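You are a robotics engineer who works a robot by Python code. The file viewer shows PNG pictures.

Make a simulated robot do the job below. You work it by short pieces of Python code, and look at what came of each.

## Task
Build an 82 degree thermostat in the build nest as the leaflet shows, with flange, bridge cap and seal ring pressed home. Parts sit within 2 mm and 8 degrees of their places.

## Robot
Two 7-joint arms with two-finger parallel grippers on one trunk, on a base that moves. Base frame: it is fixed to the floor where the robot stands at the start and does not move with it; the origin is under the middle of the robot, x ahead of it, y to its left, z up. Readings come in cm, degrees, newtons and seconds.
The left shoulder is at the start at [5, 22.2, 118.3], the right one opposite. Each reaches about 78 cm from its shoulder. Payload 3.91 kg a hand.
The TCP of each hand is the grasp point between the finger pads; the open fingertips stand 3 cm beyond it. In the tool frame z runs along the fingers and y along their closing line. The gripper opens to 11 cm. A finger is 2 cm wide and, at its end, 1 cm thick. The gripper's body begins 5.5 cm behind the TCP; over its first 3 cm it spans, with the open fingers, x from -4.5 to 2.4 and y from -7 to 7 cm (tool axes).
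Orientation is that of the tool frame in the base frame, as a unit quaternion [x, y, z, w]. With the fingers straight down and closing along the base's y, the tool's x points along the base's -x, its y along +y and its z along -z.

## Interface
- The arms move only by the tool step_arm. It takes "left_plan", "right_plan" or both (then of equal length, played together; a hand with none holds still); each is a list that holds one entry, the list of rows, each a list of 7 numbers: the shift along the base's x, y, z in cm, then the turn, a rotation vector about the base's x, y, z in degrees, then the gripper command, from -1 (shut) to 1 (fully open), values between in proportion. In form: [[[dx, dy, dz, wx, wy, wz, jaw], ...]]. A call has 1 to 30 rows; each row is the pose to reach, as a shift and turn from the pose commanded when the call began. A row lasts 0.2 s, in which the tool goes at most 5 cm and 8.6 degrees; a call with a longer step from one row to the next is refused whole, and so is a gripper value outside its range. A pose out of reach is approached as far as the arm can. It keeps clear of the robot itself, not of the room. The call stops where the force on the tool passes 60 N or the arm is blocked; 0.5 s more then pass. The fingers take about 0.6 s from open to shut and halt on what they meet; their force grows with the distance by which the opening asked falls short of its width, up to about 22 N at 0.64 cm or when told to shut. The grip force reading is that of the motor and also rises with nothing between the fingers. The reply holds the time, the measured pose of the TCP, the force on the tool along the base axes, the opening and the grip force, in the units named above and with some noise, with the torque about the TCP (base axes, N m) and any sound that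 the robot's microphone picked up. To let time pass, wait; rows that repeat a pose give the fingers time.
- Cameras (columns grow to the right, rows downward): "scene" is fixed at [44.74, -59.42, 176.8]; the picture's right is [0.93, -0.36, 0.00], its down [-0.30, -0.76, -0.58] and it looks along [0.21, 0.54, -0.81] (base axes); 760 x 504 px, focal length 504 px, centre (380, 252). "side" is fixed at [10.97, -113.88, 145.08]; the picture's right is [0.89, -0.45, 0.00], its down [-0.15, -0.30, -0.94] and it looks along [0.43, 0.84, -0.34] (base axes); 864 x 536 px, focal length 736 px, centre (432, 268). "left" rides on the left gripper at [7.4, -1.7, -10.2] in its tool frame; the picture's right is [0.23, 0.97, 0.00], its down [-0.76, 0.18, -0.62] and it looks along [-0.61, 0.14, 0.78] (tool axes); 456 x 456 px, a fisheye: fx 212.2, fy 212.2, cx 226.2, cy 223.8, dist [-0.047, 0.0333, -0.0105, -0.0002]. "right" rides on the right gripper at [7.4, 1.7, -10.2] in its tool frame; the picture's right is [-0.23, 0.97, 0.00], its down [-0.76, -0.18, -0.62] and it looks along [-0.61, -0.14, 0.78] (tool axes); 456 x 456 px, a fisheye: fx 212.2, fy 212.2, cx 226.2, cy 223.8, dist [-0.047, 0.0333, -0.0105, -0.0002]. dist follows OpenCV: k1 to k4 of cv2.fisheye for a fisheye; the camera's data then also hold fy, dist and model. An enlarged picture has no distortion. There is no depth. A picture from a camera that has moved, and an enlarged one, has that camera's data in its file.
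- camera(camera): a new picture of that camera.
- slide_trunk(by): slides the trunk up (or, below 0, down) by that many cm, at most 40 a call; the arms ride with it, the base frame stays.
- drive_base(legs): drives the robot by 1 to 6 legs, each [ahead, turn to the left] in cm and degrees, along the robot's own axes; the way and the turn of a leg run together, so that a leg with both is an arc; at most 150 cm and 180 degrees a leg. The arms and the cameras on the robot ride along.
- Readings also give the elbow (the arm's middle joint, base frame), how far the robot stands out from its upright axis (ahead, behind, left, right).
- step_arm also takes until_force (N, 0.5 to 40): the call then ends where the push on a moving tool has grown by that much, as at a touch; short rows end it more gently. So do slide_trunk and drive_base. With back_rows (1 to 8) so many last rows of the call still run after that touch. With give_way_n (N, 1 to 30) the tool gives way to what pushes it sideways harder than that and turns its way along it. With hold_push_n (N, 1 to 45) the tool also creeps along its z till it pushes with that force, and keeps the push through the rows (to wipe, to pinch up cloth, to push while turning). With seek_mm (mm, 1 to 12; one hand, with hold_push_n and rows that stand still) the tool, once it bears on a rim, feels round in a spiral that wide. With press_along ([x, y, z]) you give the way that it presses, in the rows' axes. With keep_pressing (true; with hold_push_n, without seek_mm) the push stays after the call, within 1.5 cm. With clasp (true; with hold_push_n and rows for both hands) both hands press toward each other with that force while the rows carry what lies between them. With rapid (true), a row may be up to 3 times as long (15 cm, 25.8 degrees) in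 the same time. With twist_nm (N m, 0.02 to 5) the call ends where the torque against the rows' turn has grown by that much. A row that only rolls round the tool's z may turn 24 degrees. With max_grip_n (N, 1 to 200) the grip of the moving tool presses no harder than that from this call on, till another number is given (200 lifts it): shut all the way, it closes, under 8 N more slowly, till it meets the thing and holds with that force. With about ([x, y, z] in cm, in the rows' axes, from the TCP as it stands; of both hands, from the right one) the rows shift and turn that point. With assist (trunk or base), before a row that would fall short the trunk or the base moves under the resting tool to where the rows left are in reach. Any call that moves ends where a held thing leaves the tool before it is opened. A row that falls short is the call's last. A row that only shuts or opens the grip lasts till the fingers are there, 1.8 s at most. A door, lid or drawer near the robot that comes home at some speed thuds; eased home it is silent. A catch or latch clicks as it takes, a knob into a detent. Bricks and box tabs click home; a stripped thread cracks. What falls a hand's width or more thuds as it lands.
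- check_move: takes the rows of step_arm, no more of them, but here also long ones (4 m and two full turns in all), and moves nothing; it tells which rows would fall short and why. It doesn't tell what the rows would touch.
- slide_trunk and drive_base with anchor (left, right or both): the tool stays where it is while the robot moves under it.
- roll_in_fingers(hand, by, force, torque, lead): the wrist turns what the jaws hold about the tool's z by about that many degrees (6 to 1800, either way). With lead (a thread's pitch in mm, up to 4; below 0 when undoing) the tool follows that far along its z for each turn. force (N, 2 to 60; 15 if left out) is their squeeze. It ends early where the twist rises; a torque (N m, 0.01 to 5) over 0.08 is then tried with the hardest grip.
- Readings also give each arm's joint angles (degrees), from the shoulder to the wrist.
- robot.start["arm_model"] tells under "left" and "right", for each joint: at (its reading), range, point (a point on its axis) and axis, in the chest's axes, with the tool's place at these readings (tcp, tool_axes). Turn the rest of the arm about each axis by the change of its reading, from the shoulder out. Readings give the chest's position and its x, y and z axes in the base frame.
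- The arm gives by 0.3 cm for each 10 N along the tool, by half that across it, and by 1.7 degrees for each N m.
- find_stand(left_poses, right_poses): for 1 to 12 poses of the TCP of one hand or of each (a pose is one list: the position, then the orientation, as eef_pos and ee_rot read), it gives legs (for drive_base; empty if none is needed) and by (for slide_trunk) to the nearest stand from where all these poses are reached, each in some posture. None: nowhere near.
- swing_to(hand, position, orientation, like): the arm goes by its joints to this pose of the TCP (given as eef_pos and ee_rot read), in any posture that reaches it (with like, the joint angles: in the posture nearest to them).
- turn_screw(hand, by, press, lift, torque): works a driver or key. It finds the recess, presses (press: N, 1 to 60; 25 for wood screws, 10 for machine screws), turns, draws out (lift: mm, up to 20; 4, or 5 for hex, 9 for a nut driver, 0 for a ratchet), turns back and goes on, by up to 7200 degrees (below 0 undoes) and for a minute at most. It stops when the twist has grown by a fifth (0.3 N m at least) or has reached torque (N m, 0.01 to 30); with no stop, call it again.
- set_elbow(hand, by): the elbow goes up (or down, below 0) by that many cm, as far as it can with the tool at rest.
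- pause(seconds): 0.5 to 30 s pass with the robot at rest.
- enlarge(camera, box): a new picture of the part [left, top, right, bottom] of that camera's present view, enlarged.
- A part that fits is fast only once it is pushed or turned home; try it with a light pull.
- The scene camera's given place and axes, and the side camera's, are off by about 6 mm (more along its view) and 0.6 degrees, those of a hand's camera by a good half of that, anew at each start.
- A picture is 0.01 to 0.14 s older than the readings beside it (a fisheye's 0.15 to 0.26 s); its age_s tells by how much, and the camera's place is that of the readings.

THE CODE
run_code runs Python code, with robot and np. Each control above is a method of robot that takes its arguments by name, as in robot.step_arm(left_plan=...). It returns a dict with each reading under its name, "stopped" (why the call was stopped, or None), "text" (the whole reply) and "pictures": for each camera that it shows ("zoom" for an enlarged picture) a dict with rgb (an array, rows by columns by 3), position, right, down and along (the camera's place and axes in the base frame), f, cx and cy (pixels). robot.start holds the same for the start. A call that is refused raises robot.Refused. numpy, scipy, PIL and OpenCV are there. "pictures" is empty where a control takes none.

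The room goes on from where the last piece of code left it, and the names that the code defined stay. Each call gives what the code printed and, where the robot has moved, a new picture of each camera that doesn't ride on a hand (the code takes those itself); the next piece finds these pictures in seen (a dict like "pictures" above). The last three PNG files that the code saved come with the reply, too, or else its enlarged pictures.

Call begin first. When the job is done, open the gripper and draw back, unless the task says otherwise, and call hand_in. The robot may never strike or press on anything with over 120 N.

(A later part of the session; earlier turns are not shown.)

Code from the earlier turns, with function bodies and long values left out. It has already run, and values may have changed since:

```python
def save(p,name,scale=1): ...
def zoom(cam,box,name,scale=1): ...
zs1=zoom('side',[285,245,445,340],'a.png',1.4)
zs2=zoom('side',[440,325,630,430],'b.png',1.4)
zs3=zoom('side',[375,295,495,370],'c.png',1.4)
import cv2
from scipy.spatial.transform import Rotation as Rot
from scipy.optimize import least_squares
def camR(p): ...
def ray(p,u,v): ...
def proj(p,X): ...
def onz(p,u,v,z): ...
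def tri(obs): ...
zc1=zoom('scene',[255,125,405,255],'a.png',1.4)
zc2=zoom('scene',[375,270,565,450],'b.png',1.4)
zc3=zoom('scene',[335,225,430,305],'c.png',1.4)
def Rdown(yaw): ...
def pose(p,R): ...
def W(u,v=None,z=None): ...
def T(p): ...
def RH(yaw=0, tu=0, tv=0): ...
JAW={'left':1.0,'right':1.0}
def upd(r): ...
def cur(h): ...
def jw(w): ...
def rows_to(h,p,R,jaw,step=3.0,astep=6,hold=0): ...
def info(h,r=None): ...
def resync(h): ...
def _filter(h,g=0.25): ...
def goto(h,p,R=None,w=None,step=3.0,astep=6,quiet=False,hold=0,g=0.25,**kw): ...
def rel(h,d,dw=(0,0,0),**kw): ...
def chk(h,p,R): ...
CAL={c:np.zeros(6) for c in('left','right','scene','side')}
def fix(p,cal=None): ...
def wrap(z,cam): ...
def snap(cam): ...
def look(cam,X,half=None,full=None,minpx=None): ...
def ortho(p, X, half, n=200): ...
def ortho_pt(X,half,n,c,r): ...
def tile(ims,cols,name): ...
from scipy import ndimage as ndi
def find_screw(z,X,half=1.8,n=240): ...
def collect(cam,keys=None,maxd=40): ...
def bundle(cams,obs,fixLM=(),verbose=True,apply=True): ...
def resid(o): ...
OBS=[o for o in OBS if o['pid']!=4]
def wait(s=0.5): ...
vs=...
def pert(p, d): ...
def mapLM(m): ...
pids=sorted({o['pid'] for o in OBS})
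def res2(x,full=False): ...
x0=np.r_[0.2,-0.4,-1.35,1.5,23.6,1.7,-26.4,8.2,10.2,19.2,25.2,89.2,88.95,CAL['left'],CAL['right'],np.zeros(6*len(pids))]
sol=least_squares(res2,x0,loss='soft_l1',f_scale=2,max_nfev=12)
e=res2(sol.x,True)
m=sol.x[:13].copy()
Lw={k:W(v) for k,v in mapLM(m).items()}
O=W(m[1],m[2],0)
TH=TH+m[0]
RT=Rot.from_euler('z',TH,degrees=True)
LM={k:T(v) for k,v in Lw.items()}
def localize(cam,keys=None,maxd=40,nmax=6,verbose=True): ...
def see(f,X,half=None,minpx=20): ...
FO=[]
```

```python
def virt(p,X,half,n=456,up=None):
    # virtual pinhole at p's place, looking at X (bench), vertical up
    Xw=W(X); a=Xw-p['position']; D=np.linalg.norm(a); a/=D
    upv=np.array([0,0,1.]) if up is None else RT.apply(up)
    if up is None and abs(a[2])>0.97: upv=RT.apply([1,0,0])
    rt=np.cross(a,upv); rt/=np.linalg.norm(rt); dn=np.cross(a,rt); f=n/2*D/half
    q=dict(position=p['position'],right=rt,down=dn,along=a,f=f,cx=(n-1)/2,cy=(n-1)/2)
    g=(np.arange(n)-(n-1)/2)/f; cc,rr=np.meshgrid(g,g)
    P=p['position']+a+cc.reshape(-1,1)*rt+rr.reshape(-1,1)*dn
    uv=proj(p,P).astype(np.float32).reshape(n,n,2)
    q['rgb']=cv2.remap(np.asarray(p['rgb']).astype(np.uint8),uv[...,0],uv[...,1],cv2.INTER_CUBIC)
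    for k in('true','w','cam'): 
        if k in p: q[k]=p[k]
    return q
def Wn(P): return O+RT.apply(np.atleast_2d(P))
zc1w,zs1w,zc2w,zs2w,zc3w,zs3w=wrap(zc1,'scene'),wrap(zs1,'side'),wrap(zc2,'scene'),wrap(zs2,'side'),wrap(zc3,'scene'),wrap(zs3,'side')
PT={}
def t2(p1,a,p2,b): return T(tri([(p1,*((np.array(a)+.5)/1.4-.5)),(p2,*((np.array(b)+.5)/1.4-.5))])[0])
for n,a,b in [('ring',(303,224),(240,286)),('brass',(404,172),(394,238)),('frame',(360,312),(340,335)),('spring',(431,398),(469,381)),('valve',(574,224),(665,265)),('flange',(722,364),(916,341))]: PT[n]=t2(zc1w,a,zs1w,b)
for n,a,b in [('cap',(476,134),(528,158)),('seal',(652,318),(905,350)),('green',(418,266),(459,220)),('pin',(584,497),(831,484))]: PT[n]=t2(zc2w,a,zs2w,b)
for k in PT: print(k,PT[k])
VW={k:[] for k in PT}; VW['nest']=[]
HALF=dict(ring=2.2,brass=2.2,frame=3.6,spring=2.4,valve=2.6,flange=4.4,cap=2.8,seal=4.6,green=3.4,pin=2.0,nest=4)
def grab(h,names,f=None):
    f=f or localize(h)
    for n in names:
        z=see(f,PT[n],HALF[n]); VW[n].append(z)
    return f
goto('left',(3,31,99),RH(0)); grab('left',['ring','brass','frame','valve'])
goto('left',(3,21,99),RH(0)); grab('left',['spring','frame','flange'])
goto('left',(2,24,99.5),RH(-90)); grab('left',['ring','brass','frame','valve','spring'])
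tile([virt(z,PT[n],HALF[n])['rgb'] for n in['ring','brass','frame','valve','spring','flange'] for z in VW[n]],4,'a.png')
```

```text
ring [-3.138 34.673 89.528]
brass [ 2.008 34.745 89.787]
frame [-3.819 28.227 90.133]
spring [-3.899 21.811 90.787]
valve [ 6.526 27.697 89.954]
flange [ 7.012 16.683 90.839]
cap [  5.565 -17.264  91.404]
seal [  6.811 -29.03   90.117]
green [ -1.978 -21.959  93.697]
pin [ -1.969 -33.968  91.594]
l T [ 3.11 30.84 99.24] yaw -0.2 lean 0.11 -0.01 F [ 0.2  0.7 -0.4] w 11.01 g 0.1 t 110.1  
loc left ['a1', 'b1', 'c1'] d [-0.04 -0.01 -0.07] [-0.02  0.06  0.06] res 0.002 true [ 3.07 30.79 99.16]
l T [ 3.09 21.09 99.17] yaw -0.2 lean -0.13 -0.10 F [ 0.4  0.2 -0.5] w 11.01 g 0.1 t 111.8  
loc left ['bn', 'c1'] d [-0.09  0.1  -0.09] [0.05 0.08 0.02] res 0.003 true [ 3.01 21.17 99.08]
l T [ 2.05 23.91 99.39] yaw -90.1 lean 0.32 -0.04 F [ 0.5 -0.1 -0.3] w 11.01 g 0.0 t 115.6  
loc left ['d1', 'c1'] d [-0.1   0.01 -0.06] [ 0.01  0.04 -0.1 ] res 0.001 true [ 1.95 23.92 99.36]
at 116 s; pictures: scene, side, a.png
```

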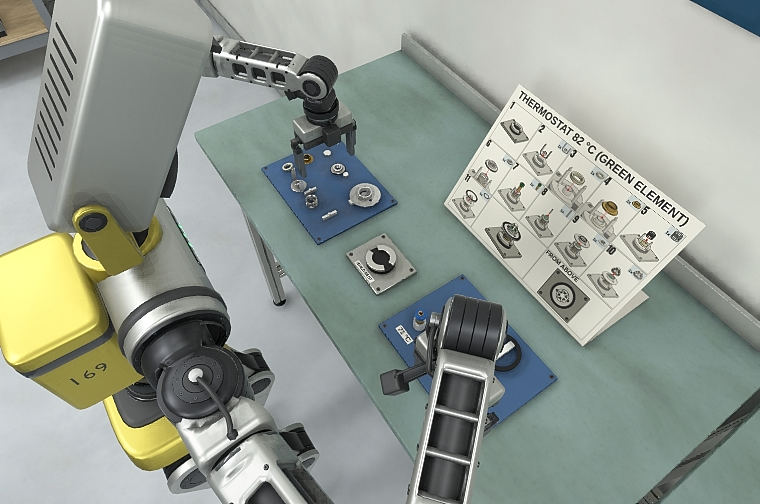

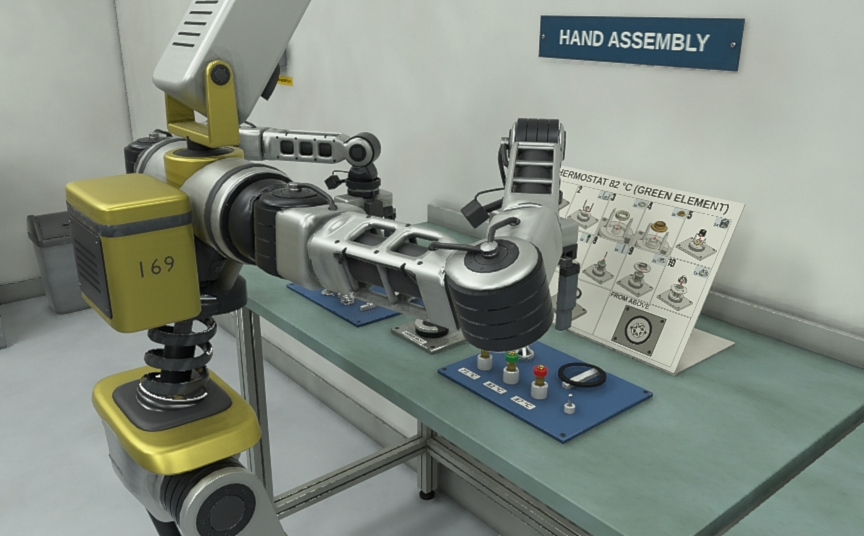

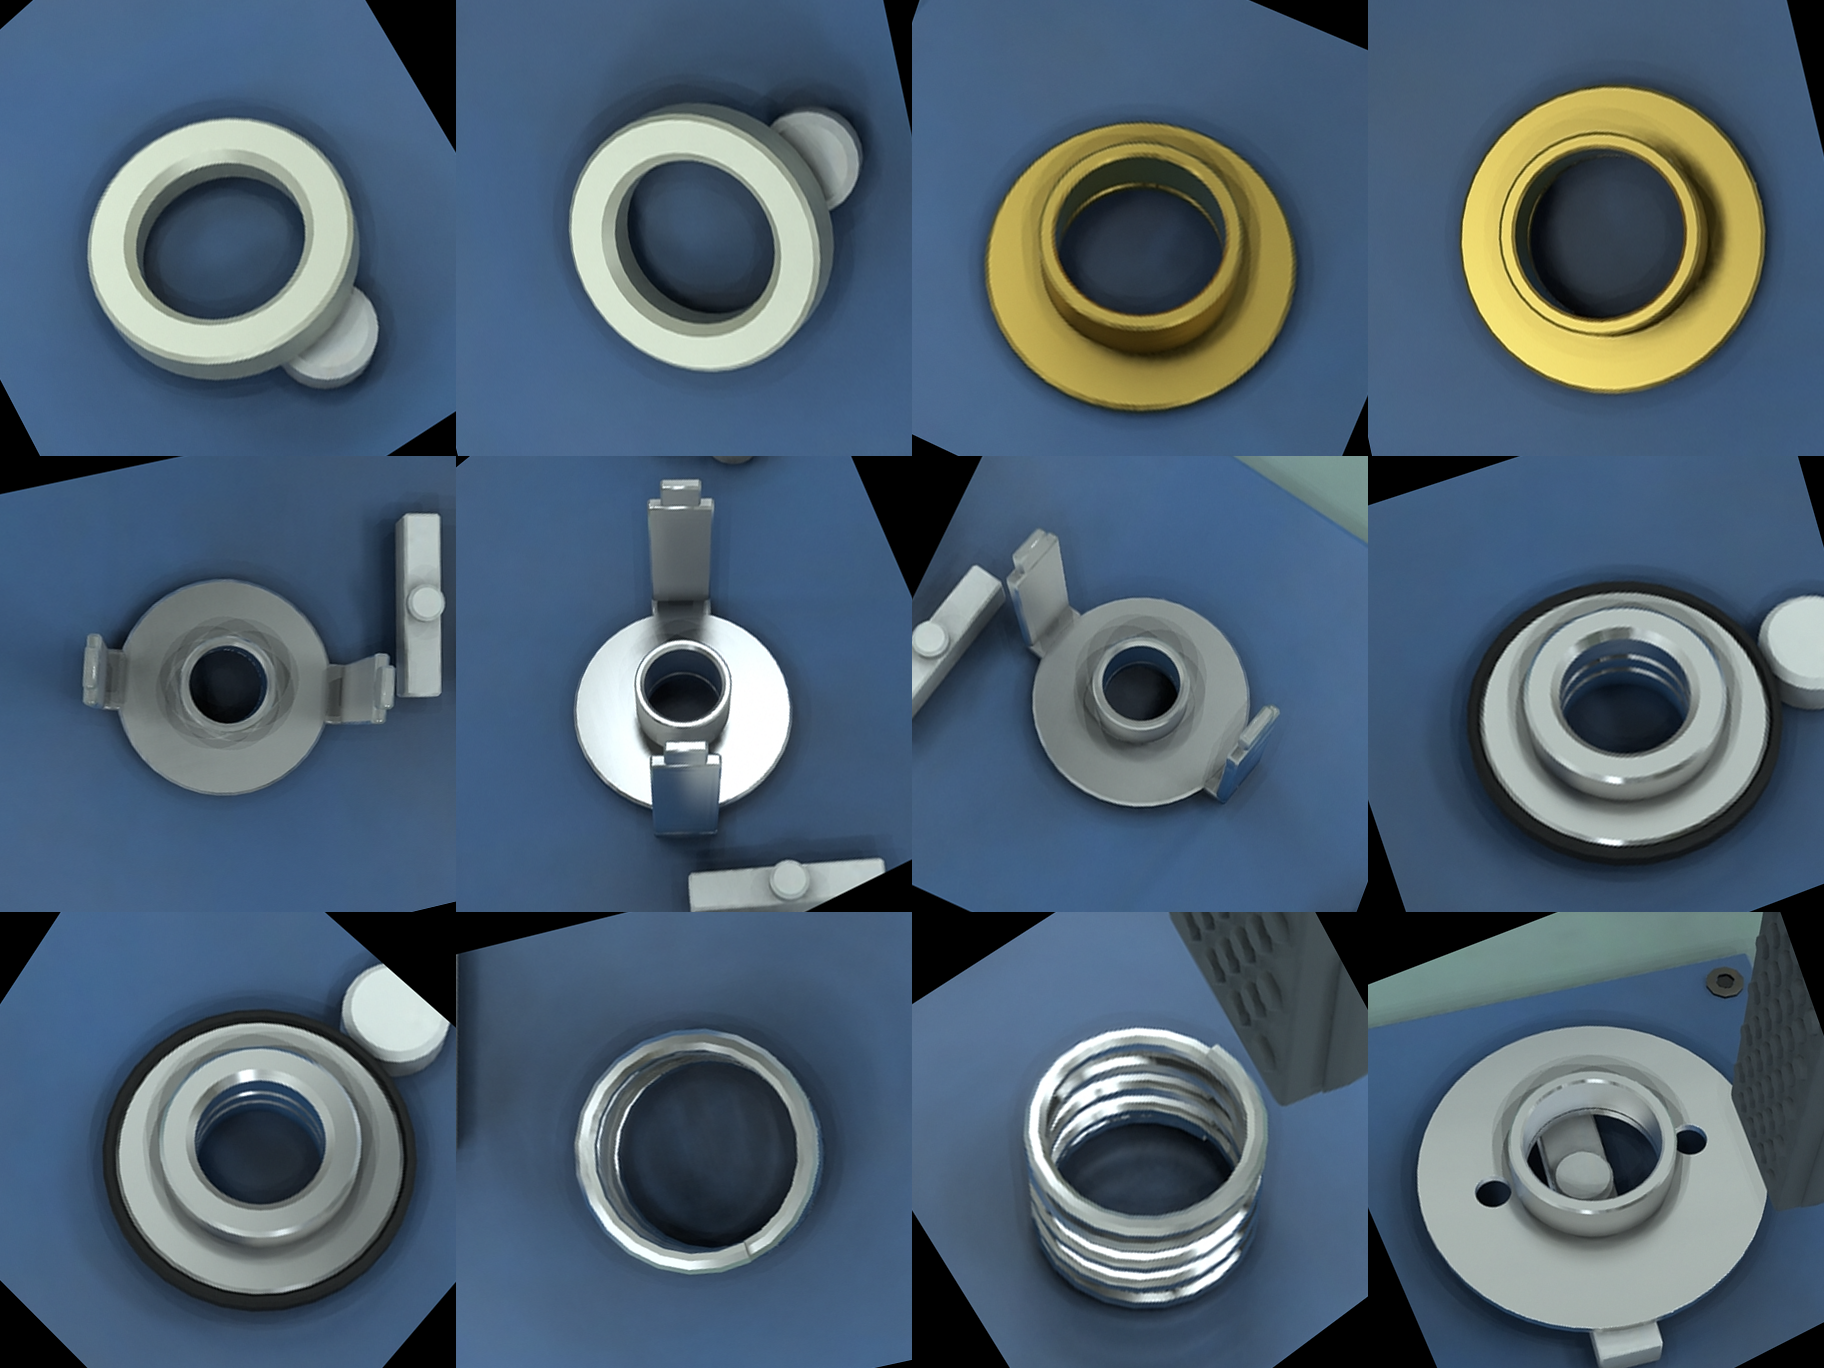

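```python
def toolpt(f,p):
    c,R=f.get('true',f['tcp'] if 'tcp' in f else None); return T(c+R.apply(np.array(p,float)))
def draw(q,P,col=(255,0,0),closed=False):
    uv=proj(q,Wn(P)); cv2.polylines(q['vis'],[np.round(uv*16).astype(np.int32)],closed,col,1,cv2.LINE_AA,4)
def dots(q,P,col=(255,0,0),r=1):
    for a in proj(q,Wn(P)): cv2.circle(q['vis'],tuple(np.round(a*16).astype(int)),int(r*16),col,-1,cv2.LINE_AA,4)
def V(z,X,half,n=456,up=None):
    q=virt(z,X,half,n,up); q['vis']=q['rgb'].copy(); return q
def circ(c,r,z=0,R=None,n=48):
    a=np.linspace(0,2*np.pi,n,endpoint=False); P=np.c_[r*np.cos(a),r*np.sin(a),np.full(n,z)]
    return np.array(c)+(P if R is None else R.apply(P))
def setw(h,w,hold=4,**kw):
    JAW[h]=jw(w); r=upd(robot.step_arm(**{h+'_plan':[[[0,0,0,0,0,0,JAW[h]]]*hold]},**kw)); info(h); return r
FV=[]
goto('left',(2,24,102),RH(-90))
for w in (5,2.5,0):
    setw('left',w); wait(); f=snap('left'); z=see(f,toolpt(f,[0,0,2.3]),3.6 if w>3 else 2.6); FV.append(z)
ims=[]
for z in FV:
    q=V(z,toolpt(z,[0,0,2.3]),3.6 if z['w']>3 else 2.6,600)
    for sg in(-1,1):
        draw(q,[toolpt(z,[x,sg*z['w']/2,zz]) for x,zz in[(1,0),(1,3),(-1,3),(-1,0)]])
    ims.append(q['vis'])
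tile(ims,3,'a.png')
```

```text
l T [  2.02  23.89 101.96] yaw -90.1 lean 0.23 -0.11 F [0.1 0.1 0.4] w 11.01 g 0.0 t 116.7  
l T [  2.02  23.9  101.97] yaw -90.1 lean 0.23 -0.11 F [0.2 0.3 0.1] w 5.03 g 0.0 t 118.0  
l T [  2.02  23.9  101.97] yaw -90.1 lean 0.23 -0.11 F [ 0.2 -0.2 -0.2] w 2.53 g 0.0 t 119.7  
l T [  2.02  23.9  101.97] yaw -90.1 lean 0.23 -0.11 F [ 0.2 -0.   0.4] w 0.01 g 15.2 t 121.4
at 122 s; pictures: scene, side, a.png
```

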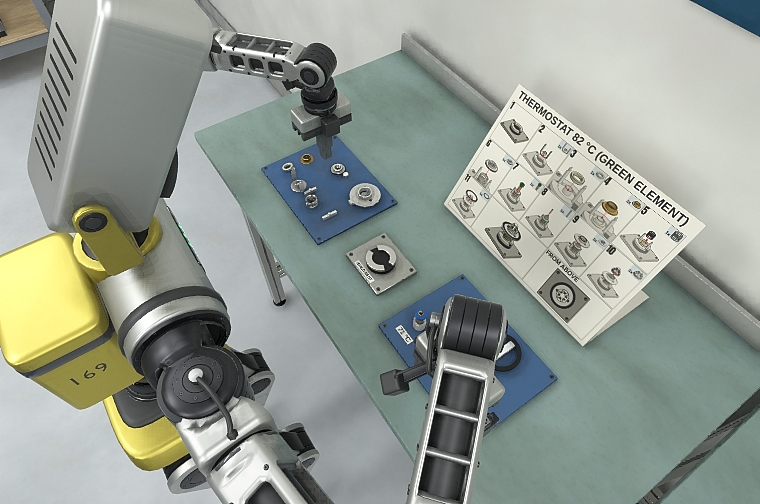

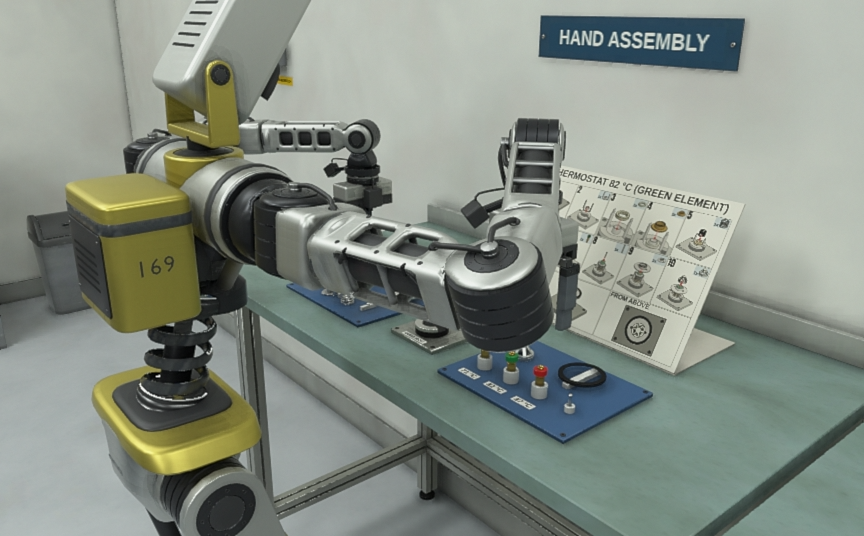

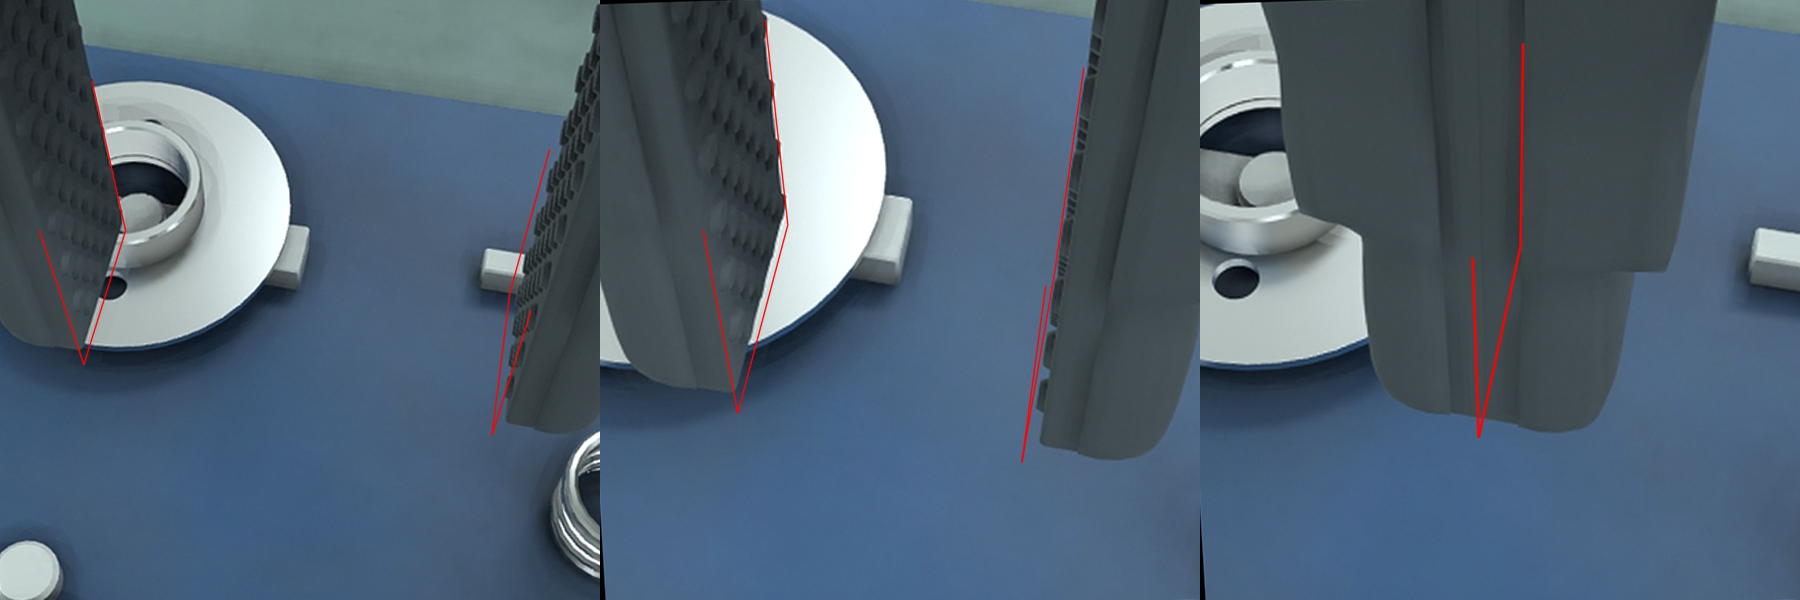

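```python
setw('left',0.3)
goto('left',(2,23,93),RH(-90))
f=localize('left',maxd=30)
r=goto('left',(2,23,91.0),RH(-90),step=0.1,until_force=2.5)
print(r['text'][-300:])
wait(); info('left')
f=localize('left',maxd=30)
z=see(f,toolpt(f,[0,0,2.6]),2.6); q=V(z,toolpt(z,[0,0,2.6]),2.6,600); tile([q['vis']],1,'a.png')
zz=look('scene',(2,23,89.5)); save(zz,'b.png')
```

```text
l T [  2.02  23.9  101.97] yaw -90.1 lean 0.23 -0.11 F [-0.  -0.   0.1] w 0.2 g 0.1 t 123.5  
l T [ 2.   22.96 92.89] yaw -90.1 lean 0.23 -0.11 F [ 0.3 -0.4  0.2] w 0.2 g 0.0 t 124.8  
loc left [] d [0. 0. 0.] [0. 0. 0.] res -1.000 true [ 2.  23.  92.9]
l T [ 2.02 22.99 91.77] yaw -90.1 lean 0.23 -0.11 F [-0.2 -0.9  0.4] w 0.2 g 0.1 t 128.7 STOP stopped in row 15 (left hand): the force on the tool changed by as much as was asked; the commanded pose now lies on the row's line, as far along as the tool got ["stopped in row 15 (left hand): the force on the tool changed by as much as was asked; the commanded pose now lies on the row's line, as far along as the tool got"]
9.3, 49.4, 58.1]
chest position: [24.81, -13.45, 119.79]
chest axes: [[0.977, 0.2131, 0.0001], [-0.2131, 0.977, 0.0], [-0.0001, 0.0, 1.0]]
stopped in row 15 (left hand): the force on the tool changed by as much as was asked; the commanded pose now lies on the row's line, as far along as the tool got
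l T [ 2.03 22.99 91.77] yaw -90.1 lean 0.23 -0.11 F [-0.9 -0.5  0.4] w 0.2 g 0.1 t 129.2  
loc left [] d [0. 0. 0.] [0. 0. 0.] res -1.000 true [ 2.04 22.99 91.77]
at 130 s; pictures: scene, side, a.png, b.png
```

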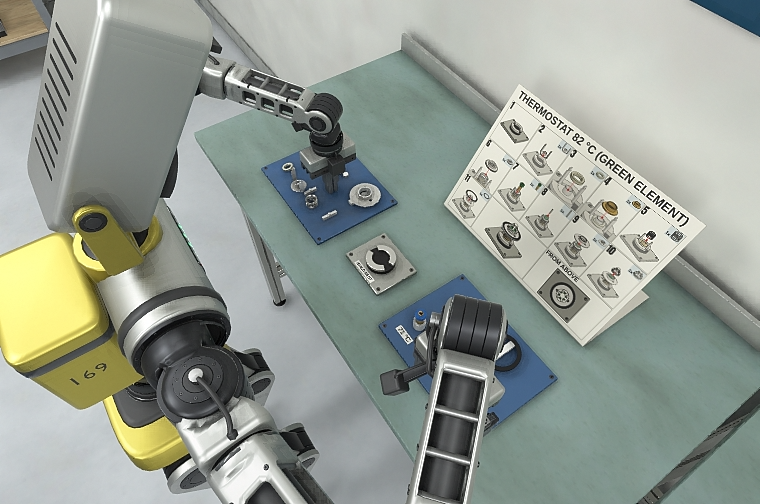

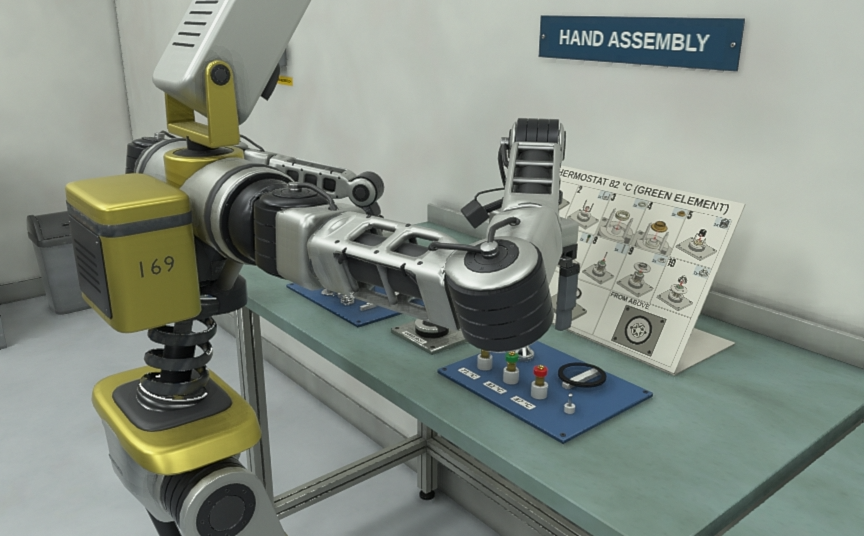

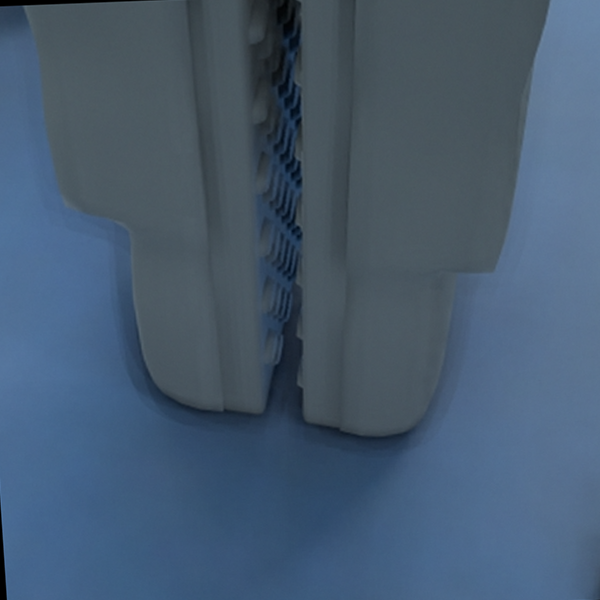

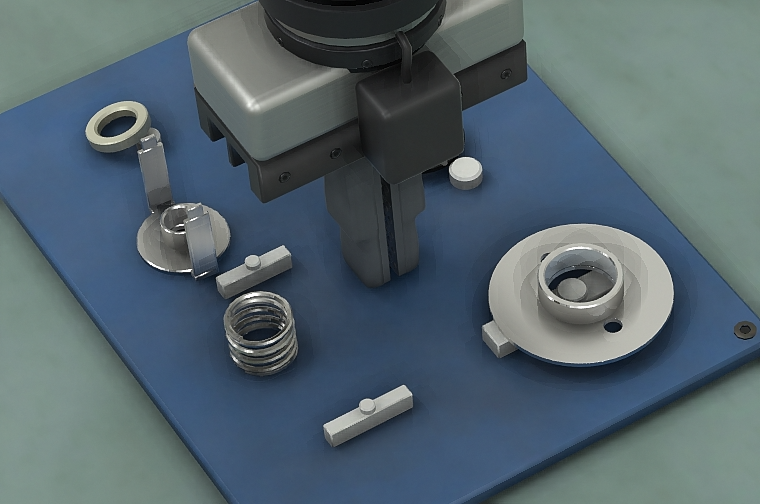

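```python
p,R=(-3,2,101),RH(45,15,0)
print(chk('right',p,R))
goto('right',(-8,-12,106),RH(30))
goto('right',p,R)
fr=localize('right')
fl=snap('left')
X=toolpt(fl,[0,0,2]); 
ims=[]
for z in [see(fr,X,3.5),look('scene',X),look('side',X)]:
    q=V(z,X,3.2,600)
    for sg in(-1,1):
        draw(q,[toolpt(fl,[x,sg*0.1,zz]) for x,zz in[(1,0),(1,3),(-1,3),(-1,0)]])
        draw(q,[toolpt(fl,[x,sg*1.1,zz]) for x,zz in[(1,0),(1,3),(-1,3),(-1,0)]],(255,255,0))
    ims.append(q['vis'])
tile(ims,3,'a.png'); save(fr,'b.png',2)
```

```text
every row is in reach
r T [ -8.08 -11.85 105.8 ] yaw 29.9 lean 0.32 0.17 F [1.4 0.7 1.2] w 10.99 g 0.1 t 131.8  
r T [ -2.97   1.88 101.01] yaw 43.7 lean -0.11 -14.98 F [ 0.3 -0.3  1.1] w 10.99 g 0.1 t 133.6  
loc right ['dn', 'an', 'cn', 'bn', 'd1', 'b2'] d [-0.    0.06  0.05] [ 0.1  -0.01 -0.03] res 0.008 true [ -3.02   1.94 101.07]
at 134 s; pictures: scene, side, a.png, b.png
```

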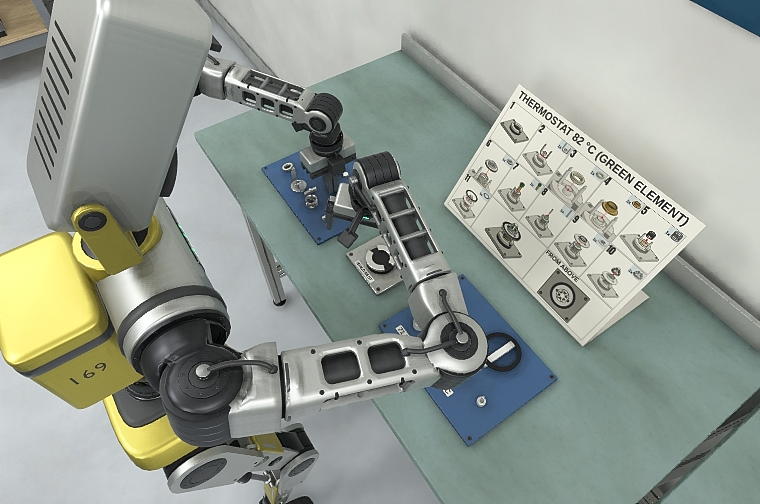

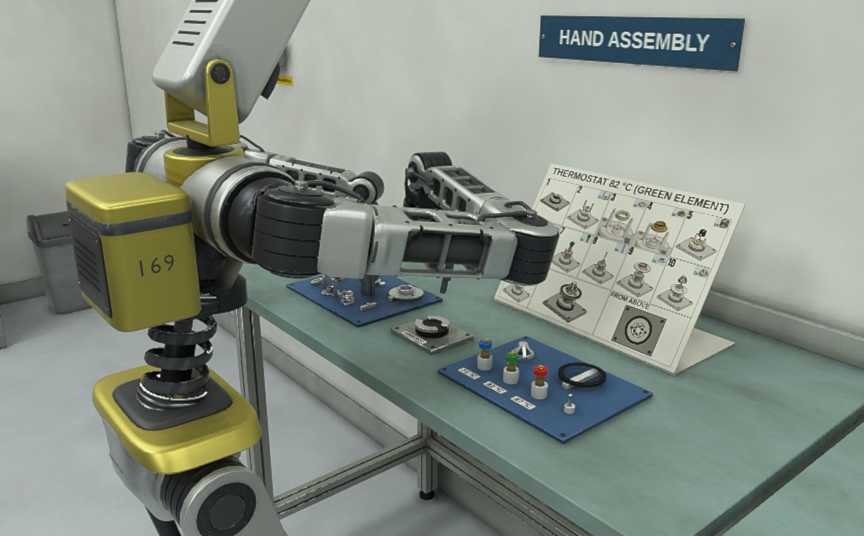

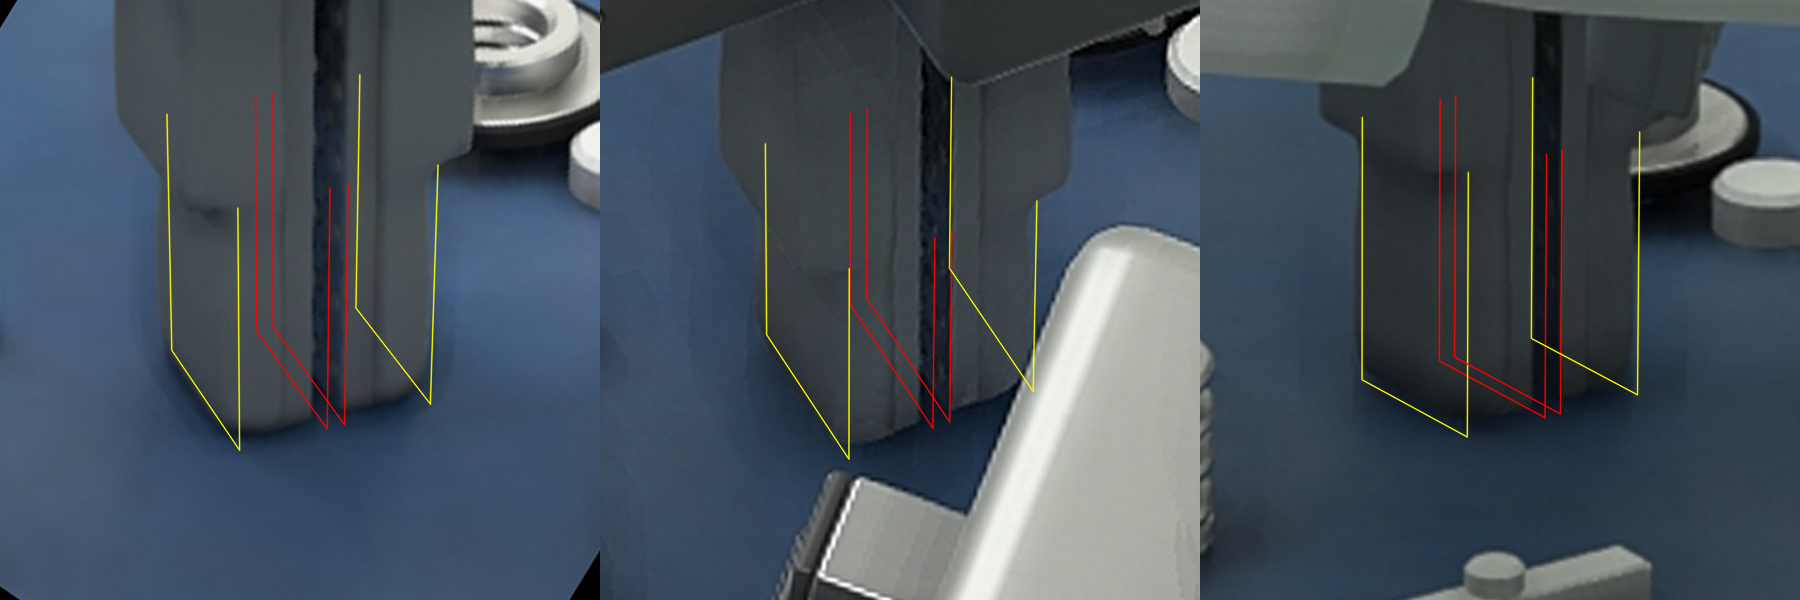

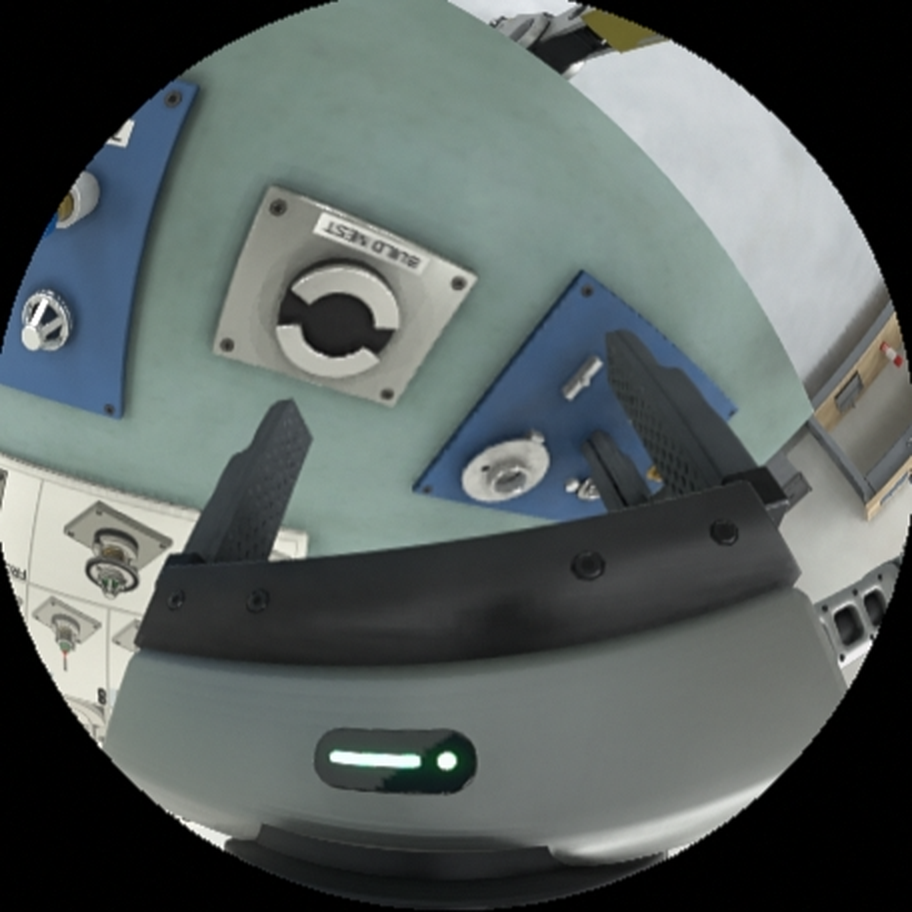

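```python
PT['nest']=np.array([0,0,90.5]); grab('right',['nest'],fr)
goto('left',(2,23,100),RH(-90),step=1.5); setw('left',7)
goto('right',(0,-3,98),RH(0)); grab('right',['nest'])
goto('right',(-6,-26,106),RH(0))
def show(views,X,half,fn,name='a.png',n=600,cols=3,ret=False):
    ims=[]
    for z in views:
        q=V(z,X,half,n); fn(q); ims.append(q['vis'])
    if ret: return ims
    tile(ims,cols,name)
def rev(q,c,prof,R=None,col=(255,0,0),n=36):
    for r_,z_ in prof: dots(q,circ(c,r_,z_,R,n),col,0.8)
ZT=88.8
def fn(q): rev(q,(0,0,0),[(3,89.0),(3,90.0),(3,90.6),(1.8,90.6),(1.75,90.0)])
show(VW['nest']+[zs3w],PT['nest'],3.6,fn)
def legs(q,c,yaw,a=2.0,wd=0.5,h=3.6,th=0.075,tw=0.27,h2=4.2,col=(0,255,0)):
    Rz=Rot.from_euler('z',yaw,degrees=True)
    for sg in(-1,1):
        for t in(-th,th):
            dots(q,np.array(c)+Rz.apply([[x,sg*a+t,zz] for x,zz in[(-wd,0),(-wd,h),(-tw,h),(-tw,h2),(tw,h2),(tw,h),(wd,h),(wd,0)]]),col,1)
FC=np.array([-3.82,28.23,ZT])
def fn(q): rev(q,FC,[(1.7,0.15),(0.75,1.3),(0.6,1.3)]); legs(q,FC,0)
show(VW['frame']+[zs1w],FC+[0,0,2],3.4,fn,'b.png',n=750,cols=2)
```

```text
l T [  1.99  23.11 100.05] yaw -90.1 lean -0.38 0.29 F [ 0.2 -0.2 -0.4] w 0.21 g 0.0 t 135.6  
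l T [  2.    23.12 100.01] yaw -90.0 lean -0.38 0.29 F [-0.1  0.1  0.2] w 6.99 g 0.1 t 137.0  
r T [-0.   -2.97 97.99] yaw -0.1 lean 0.11 -0.01 F [ 0.2  0.6 -0.4] w 10.99 g 0.1 t 139.1  
loc right ['dn', 'an', 'a2', 'cn'] d [-0.    0.08 -0.15] [ 0.03 -0.03  0.04] res 0.005 true [ 0.   -2.87 97.87]
r T [ -5.99 -26.13 105.87] yaw 0.2 lean -0.14 -0.22 F [ 0.4  0.3 -0.7] w 10.99 g 0.1 t 141.8
at 142 s; pictures: scene, side, a.png, b.png
```

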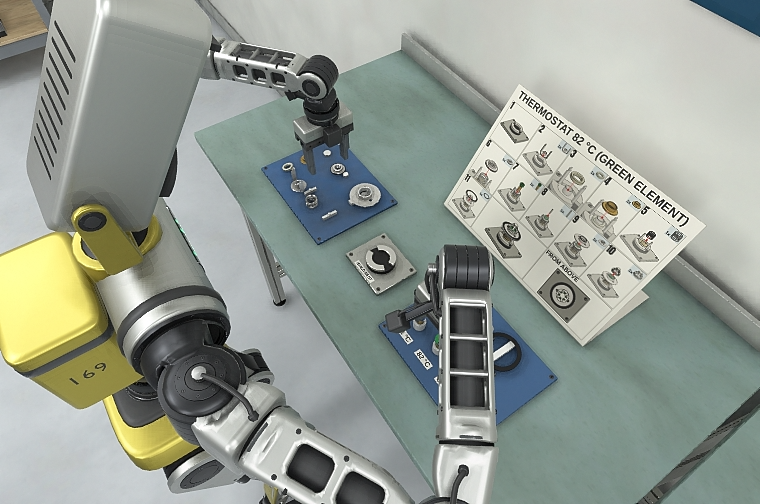

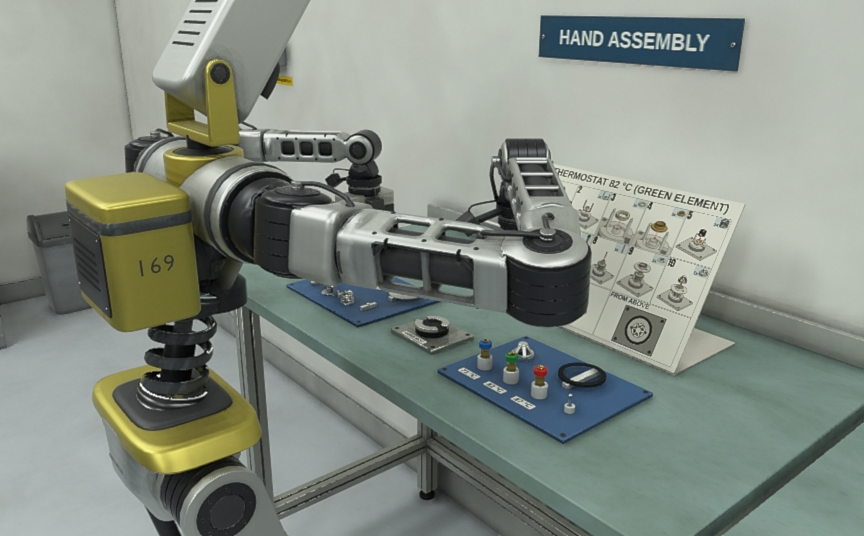

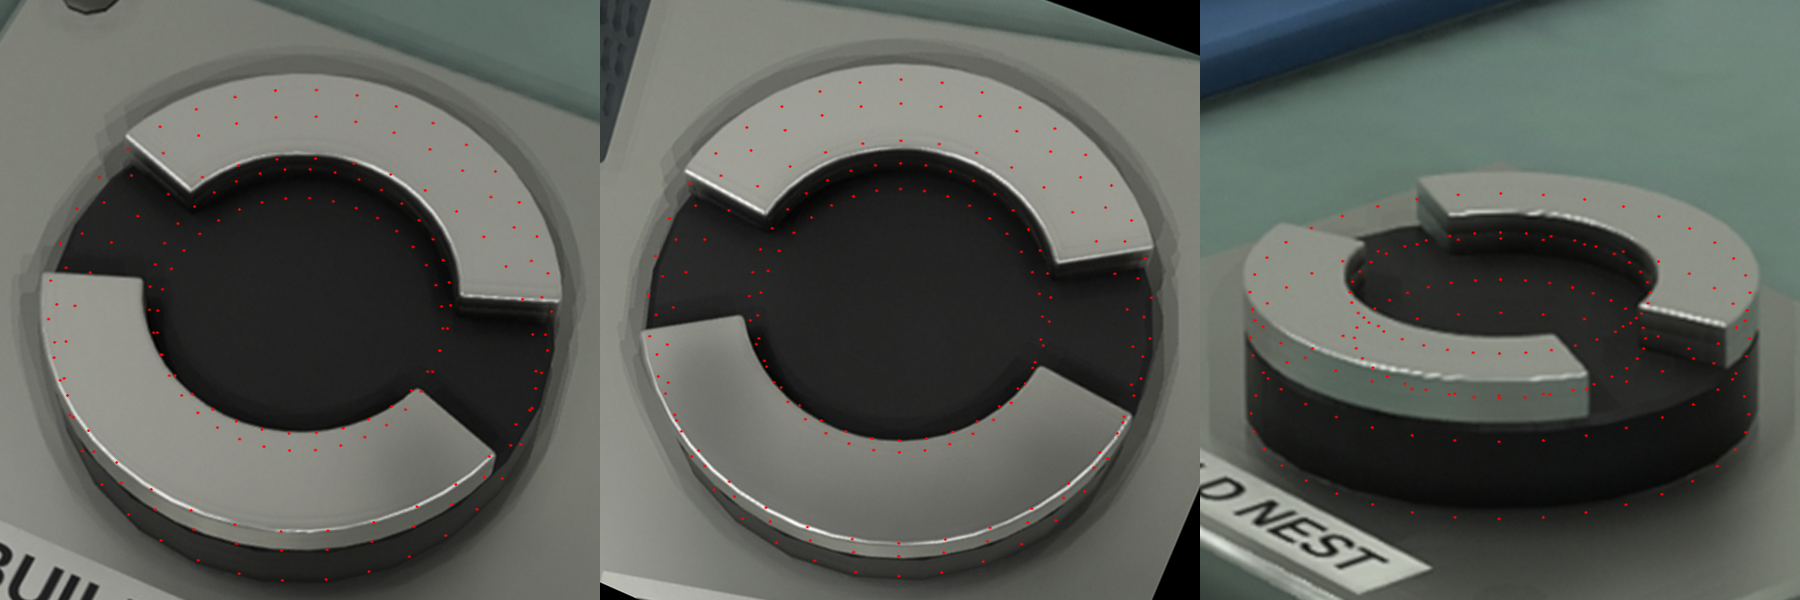

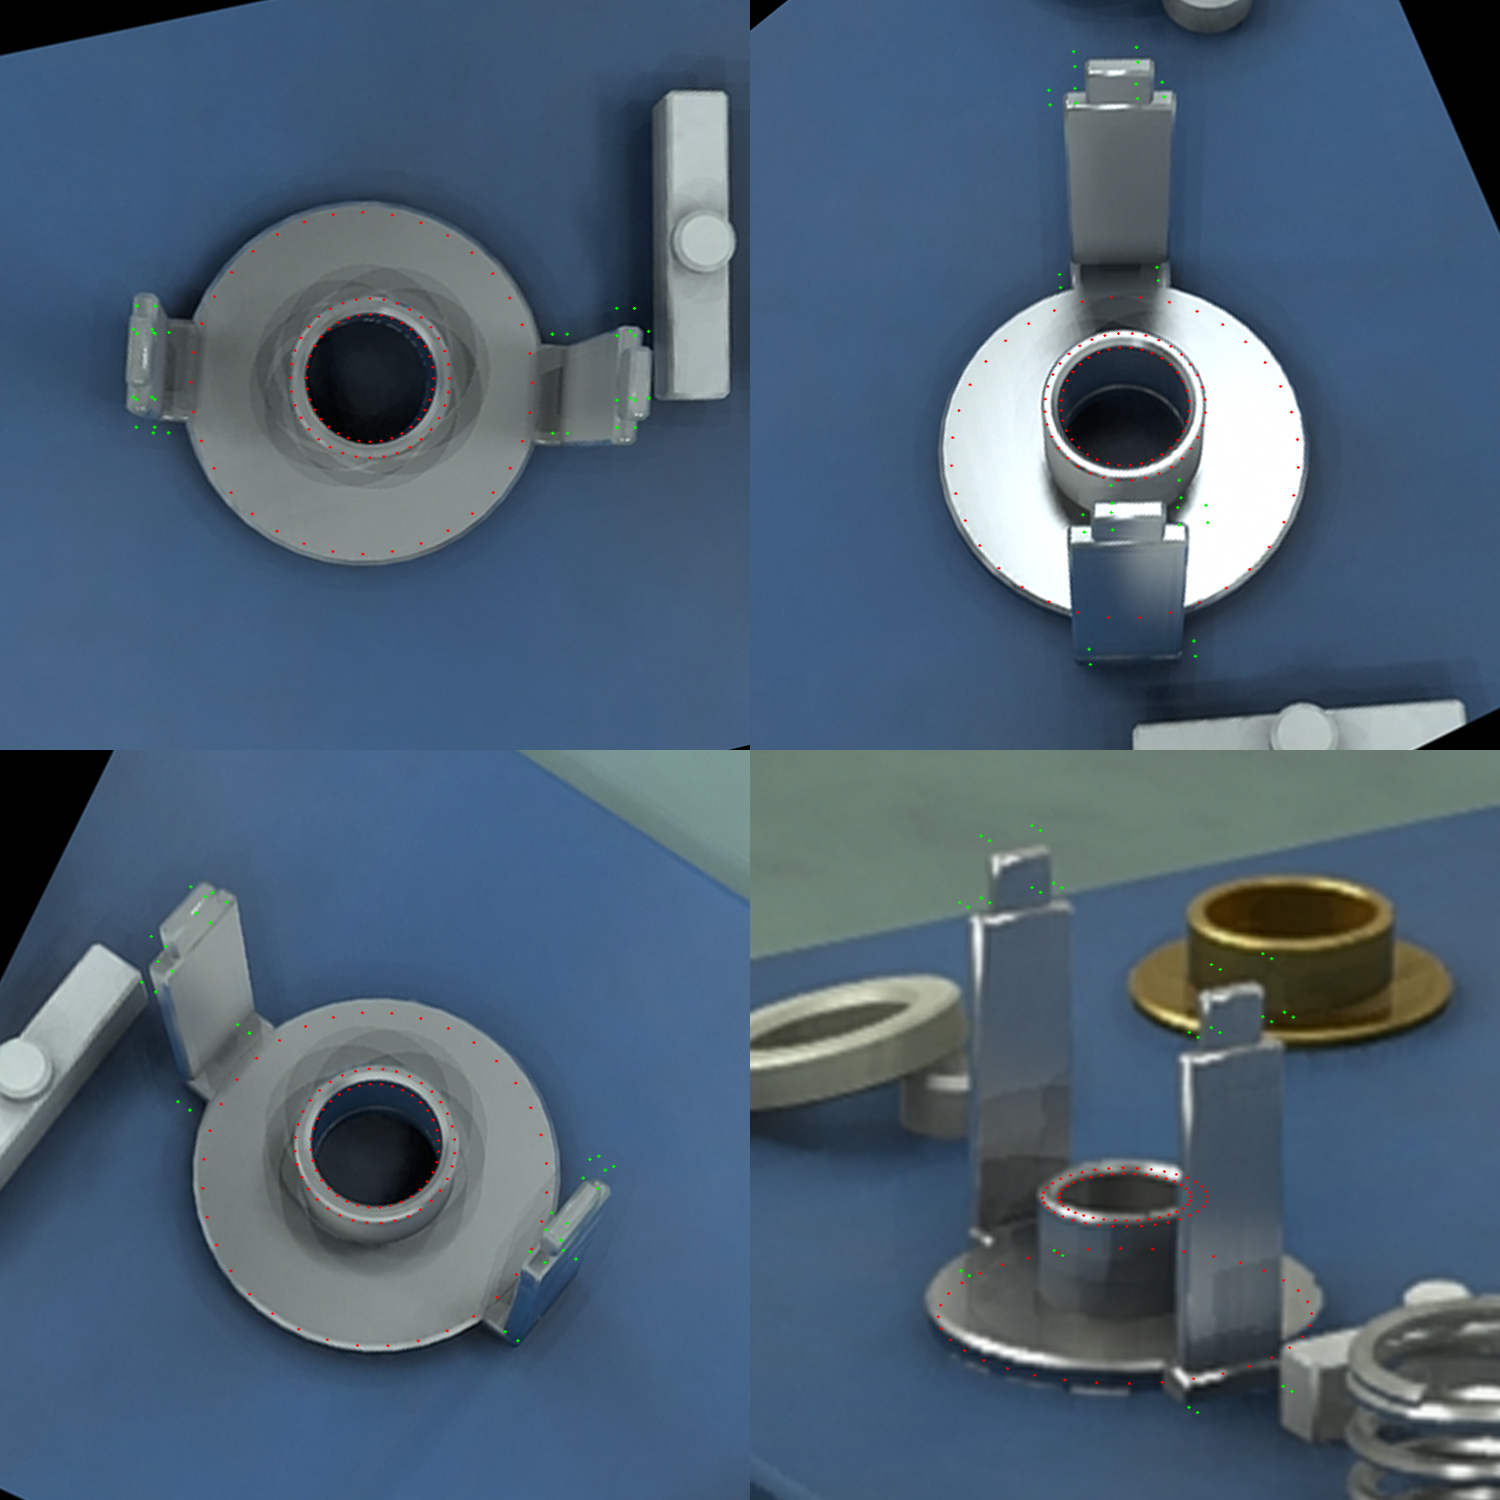

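```python
qs=[virt(z,FC+[0,0,2],3.4,750) for z in VW['frame']+[zs1w]]
A=tri([(qs[0],137,348),(qs[1],370,66),(qs[2],577,463),(qs[3],269,103)]);B=tri([(qs[0],641,382),(qs[1],378,509),(qs[2],185,158),(qs[3],483,238)])
print(T(A[0]),A[1],T(B[0]),B[1]); d=T(A[0])-T(B[0]); print((T(A[0])+T(B[0]))/2,np.linalg.norm(d),np.degrees(np.arctan2(-d[0],d[1])))
def edges(q,c,r,R=None,tol=0.12,pol=0,arc=None,n=90,ch=None,sig=1.0):
    # edge points along image normals of the projected circle; pol=+1: brighter outside
    a=np.linspace(0,2*np.pi,n,endpoint=False)
    P=circ(c,r,0,R,n); uv=proj(q,Wn(P)); tg=np.roll(uv,-1,0)-np.roll(uv,1,0); tg/=np.linalg.norm(tg,axis=1)[:,None]
    nr=np.c_[tg[:,1],-tg[:,0]]; cen=uv.mean(0); nr*=np.sign(((uv-cen)*nr).sum(1))[:,None]
    ppc=q['f']/np.linalg.norm(W(c)-q['position']); ts=np.arange(-tol*ppc,tol*ppc,0.25)
    im=ndi.gaussian_filter(q['rgb'].astype(float),(sig,sig,0))
    chs=[im[...,i] for i in range(3)] if ch is None else [im@np.array(ch,float)]
    out=[]
    for i in range(n):
        ang=np.degrees(np.arctan2(-(uv[i]-cen)[1],(uv[i]-cen)[0]))%360   # picture angle, 90 = top
        if arc is not None and not any((ang-a0)%360<=(a1-a0)%360 for a0,a1 in arc): continue
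        S=uv[i]+ts[:,None]*nr[i]
        if S.min()<1 or S[:,0].max()>im.shape[1]-2 or S[:,1].max()>im.shape[0]-2: continue
        G=np.array([np.gradient(ndi.map_coordinates(ch_,[S[:,1],S[:,0]],order=1)) for ch_ in chs])
        g=np.linalg.norm(G,axis=0) if pol==0 else pol*G.sum(0)
        g=ndi.gaussian_filter1d(g,2); j=np.argmax(g)
        if 0<j<len(ts)-1 and g[j]>0.25: out.append(S[j])
    return np.array(out).reshape(-1,2)
def fitcirc(qs,c,r,free='uvzr',tilt=(0,0),its=(0.15,0.08,0.05),arcs=None,verbose=True,**kw):
    x=dict(u=c[0],v=c[1],z=c[2],r=r,a=tilt[0],b=tilt[1])
    def par(y):
        xx=dict(x); xx.update(zip(free,y)); return np.array([xx['u'],xx['v'],xx['z']]),xx['r'],Rot.from_rotvec([xx['a'],xx['b'],0],degrees=True),xx
    for tol in its:
        c_,r_,R_,_=par([x[k] for k in free])
        E=[edges(q,c_,r_,R_,tol=tol,arc=None if arcs is None else arcs[i],**kw) for i,q in enumerate(qs)]
        RY=[[ray(q,*e) for e in es] for q,es in zip(qs,E)]
        Oo=np.array([T(o) for rs in RY for o,d in rs]); Dd=RT.inv().apply(np.array([d for rs in RY for o,d in rs]))
        def res(y):
            c_,r_,R_,_=par(y); nn=R_.apply([0,0,1]); t=((c_-Oo)@nn)/(Dd@nn); P=Oo+t[:,None]*Dd-c_; rr=np.linalg.norm(P,axis=1); rad=P/rr[:,None]
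            tg=np.cross(nn,rad); m=np.cross(tg,Dd); m/=np.linalg.norm(m,axis=1)[:,None]
            return (rr-r_)*np.abs((m*rad).sum(1))
        sl=least_squares(res,[x[k] for k in free],loss='cauchy',f_scale=0.012); c_,r_,R_,x=par(sl.x)
    for q,es in zip(qs,E):
        if 'vis' in q:
            draw(q,circ(c_,r_,0,R_,72),(255,0,0),True)
            for e in es: cv2.circle(q['vis'],tuple(np.round(e*16).astype(int)),16,(0,255,0),-1,cv2.LINE_AA,4)
    if verbose: print('circle',c_.round(3),'r %.3f tilt %.1f %.1f'%(r_,x['a'],x['b']),'n',len(sl.fun),'med %.3f'%np.median(np.abs(sl.fun)))
    return c_,r_,(x['a'],x['b'])
qs=[V(z,FC+[0,0,1],2.6,500) for z in VW['frame']]
fitcirc(qs,FC+[0,0,0.25],1.8,ch=[1,0,0],pol=-1)
fitcirc(qs,FC+[0,0,1.35],0.62,ch=[1,0,0],pol=1,its=(0.08,0.05))
qn=[V(z,PT['nest'],3.4,500) for z in VW['nest']]
fitcirc(qn,[0,0,90.85],1.87,pol=1)
fitcirc(qn,[0,0,90.85],3.03,pol=-1,arcs=[[(20,160)]]*2,free='zr')
tile([q['vis'] for q in qs+qn],3,'a.png')
```

```text
[-3.7   30.289 92.76 ] [0.011, 0.017, 0.032, 0.006] [-3.958 26.17  92.79 ] [0.005, 0.004, 0.008, 0.014]
[-3.829 28.23  92.775] 4.127024652633573 -3.5846834007296975
circle [-3.827 28.246 89.11 ] r 1.771 tilt 0.0 0.0 n 249 med 0.014
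circle [-3.835 28.225 90.123] r 0.616 tilt 0.0 0.0 n 248 med 0.006
circle [ 0.034  0.002 90.759] r 1.882 tilt 0.0 0.0 n 146 med 0.003
circle [ 0.     0.    90.812] r 3.092 tilt 0.0 0.0 n 62 med 0.003
at 142 s; pictures: a.png
```

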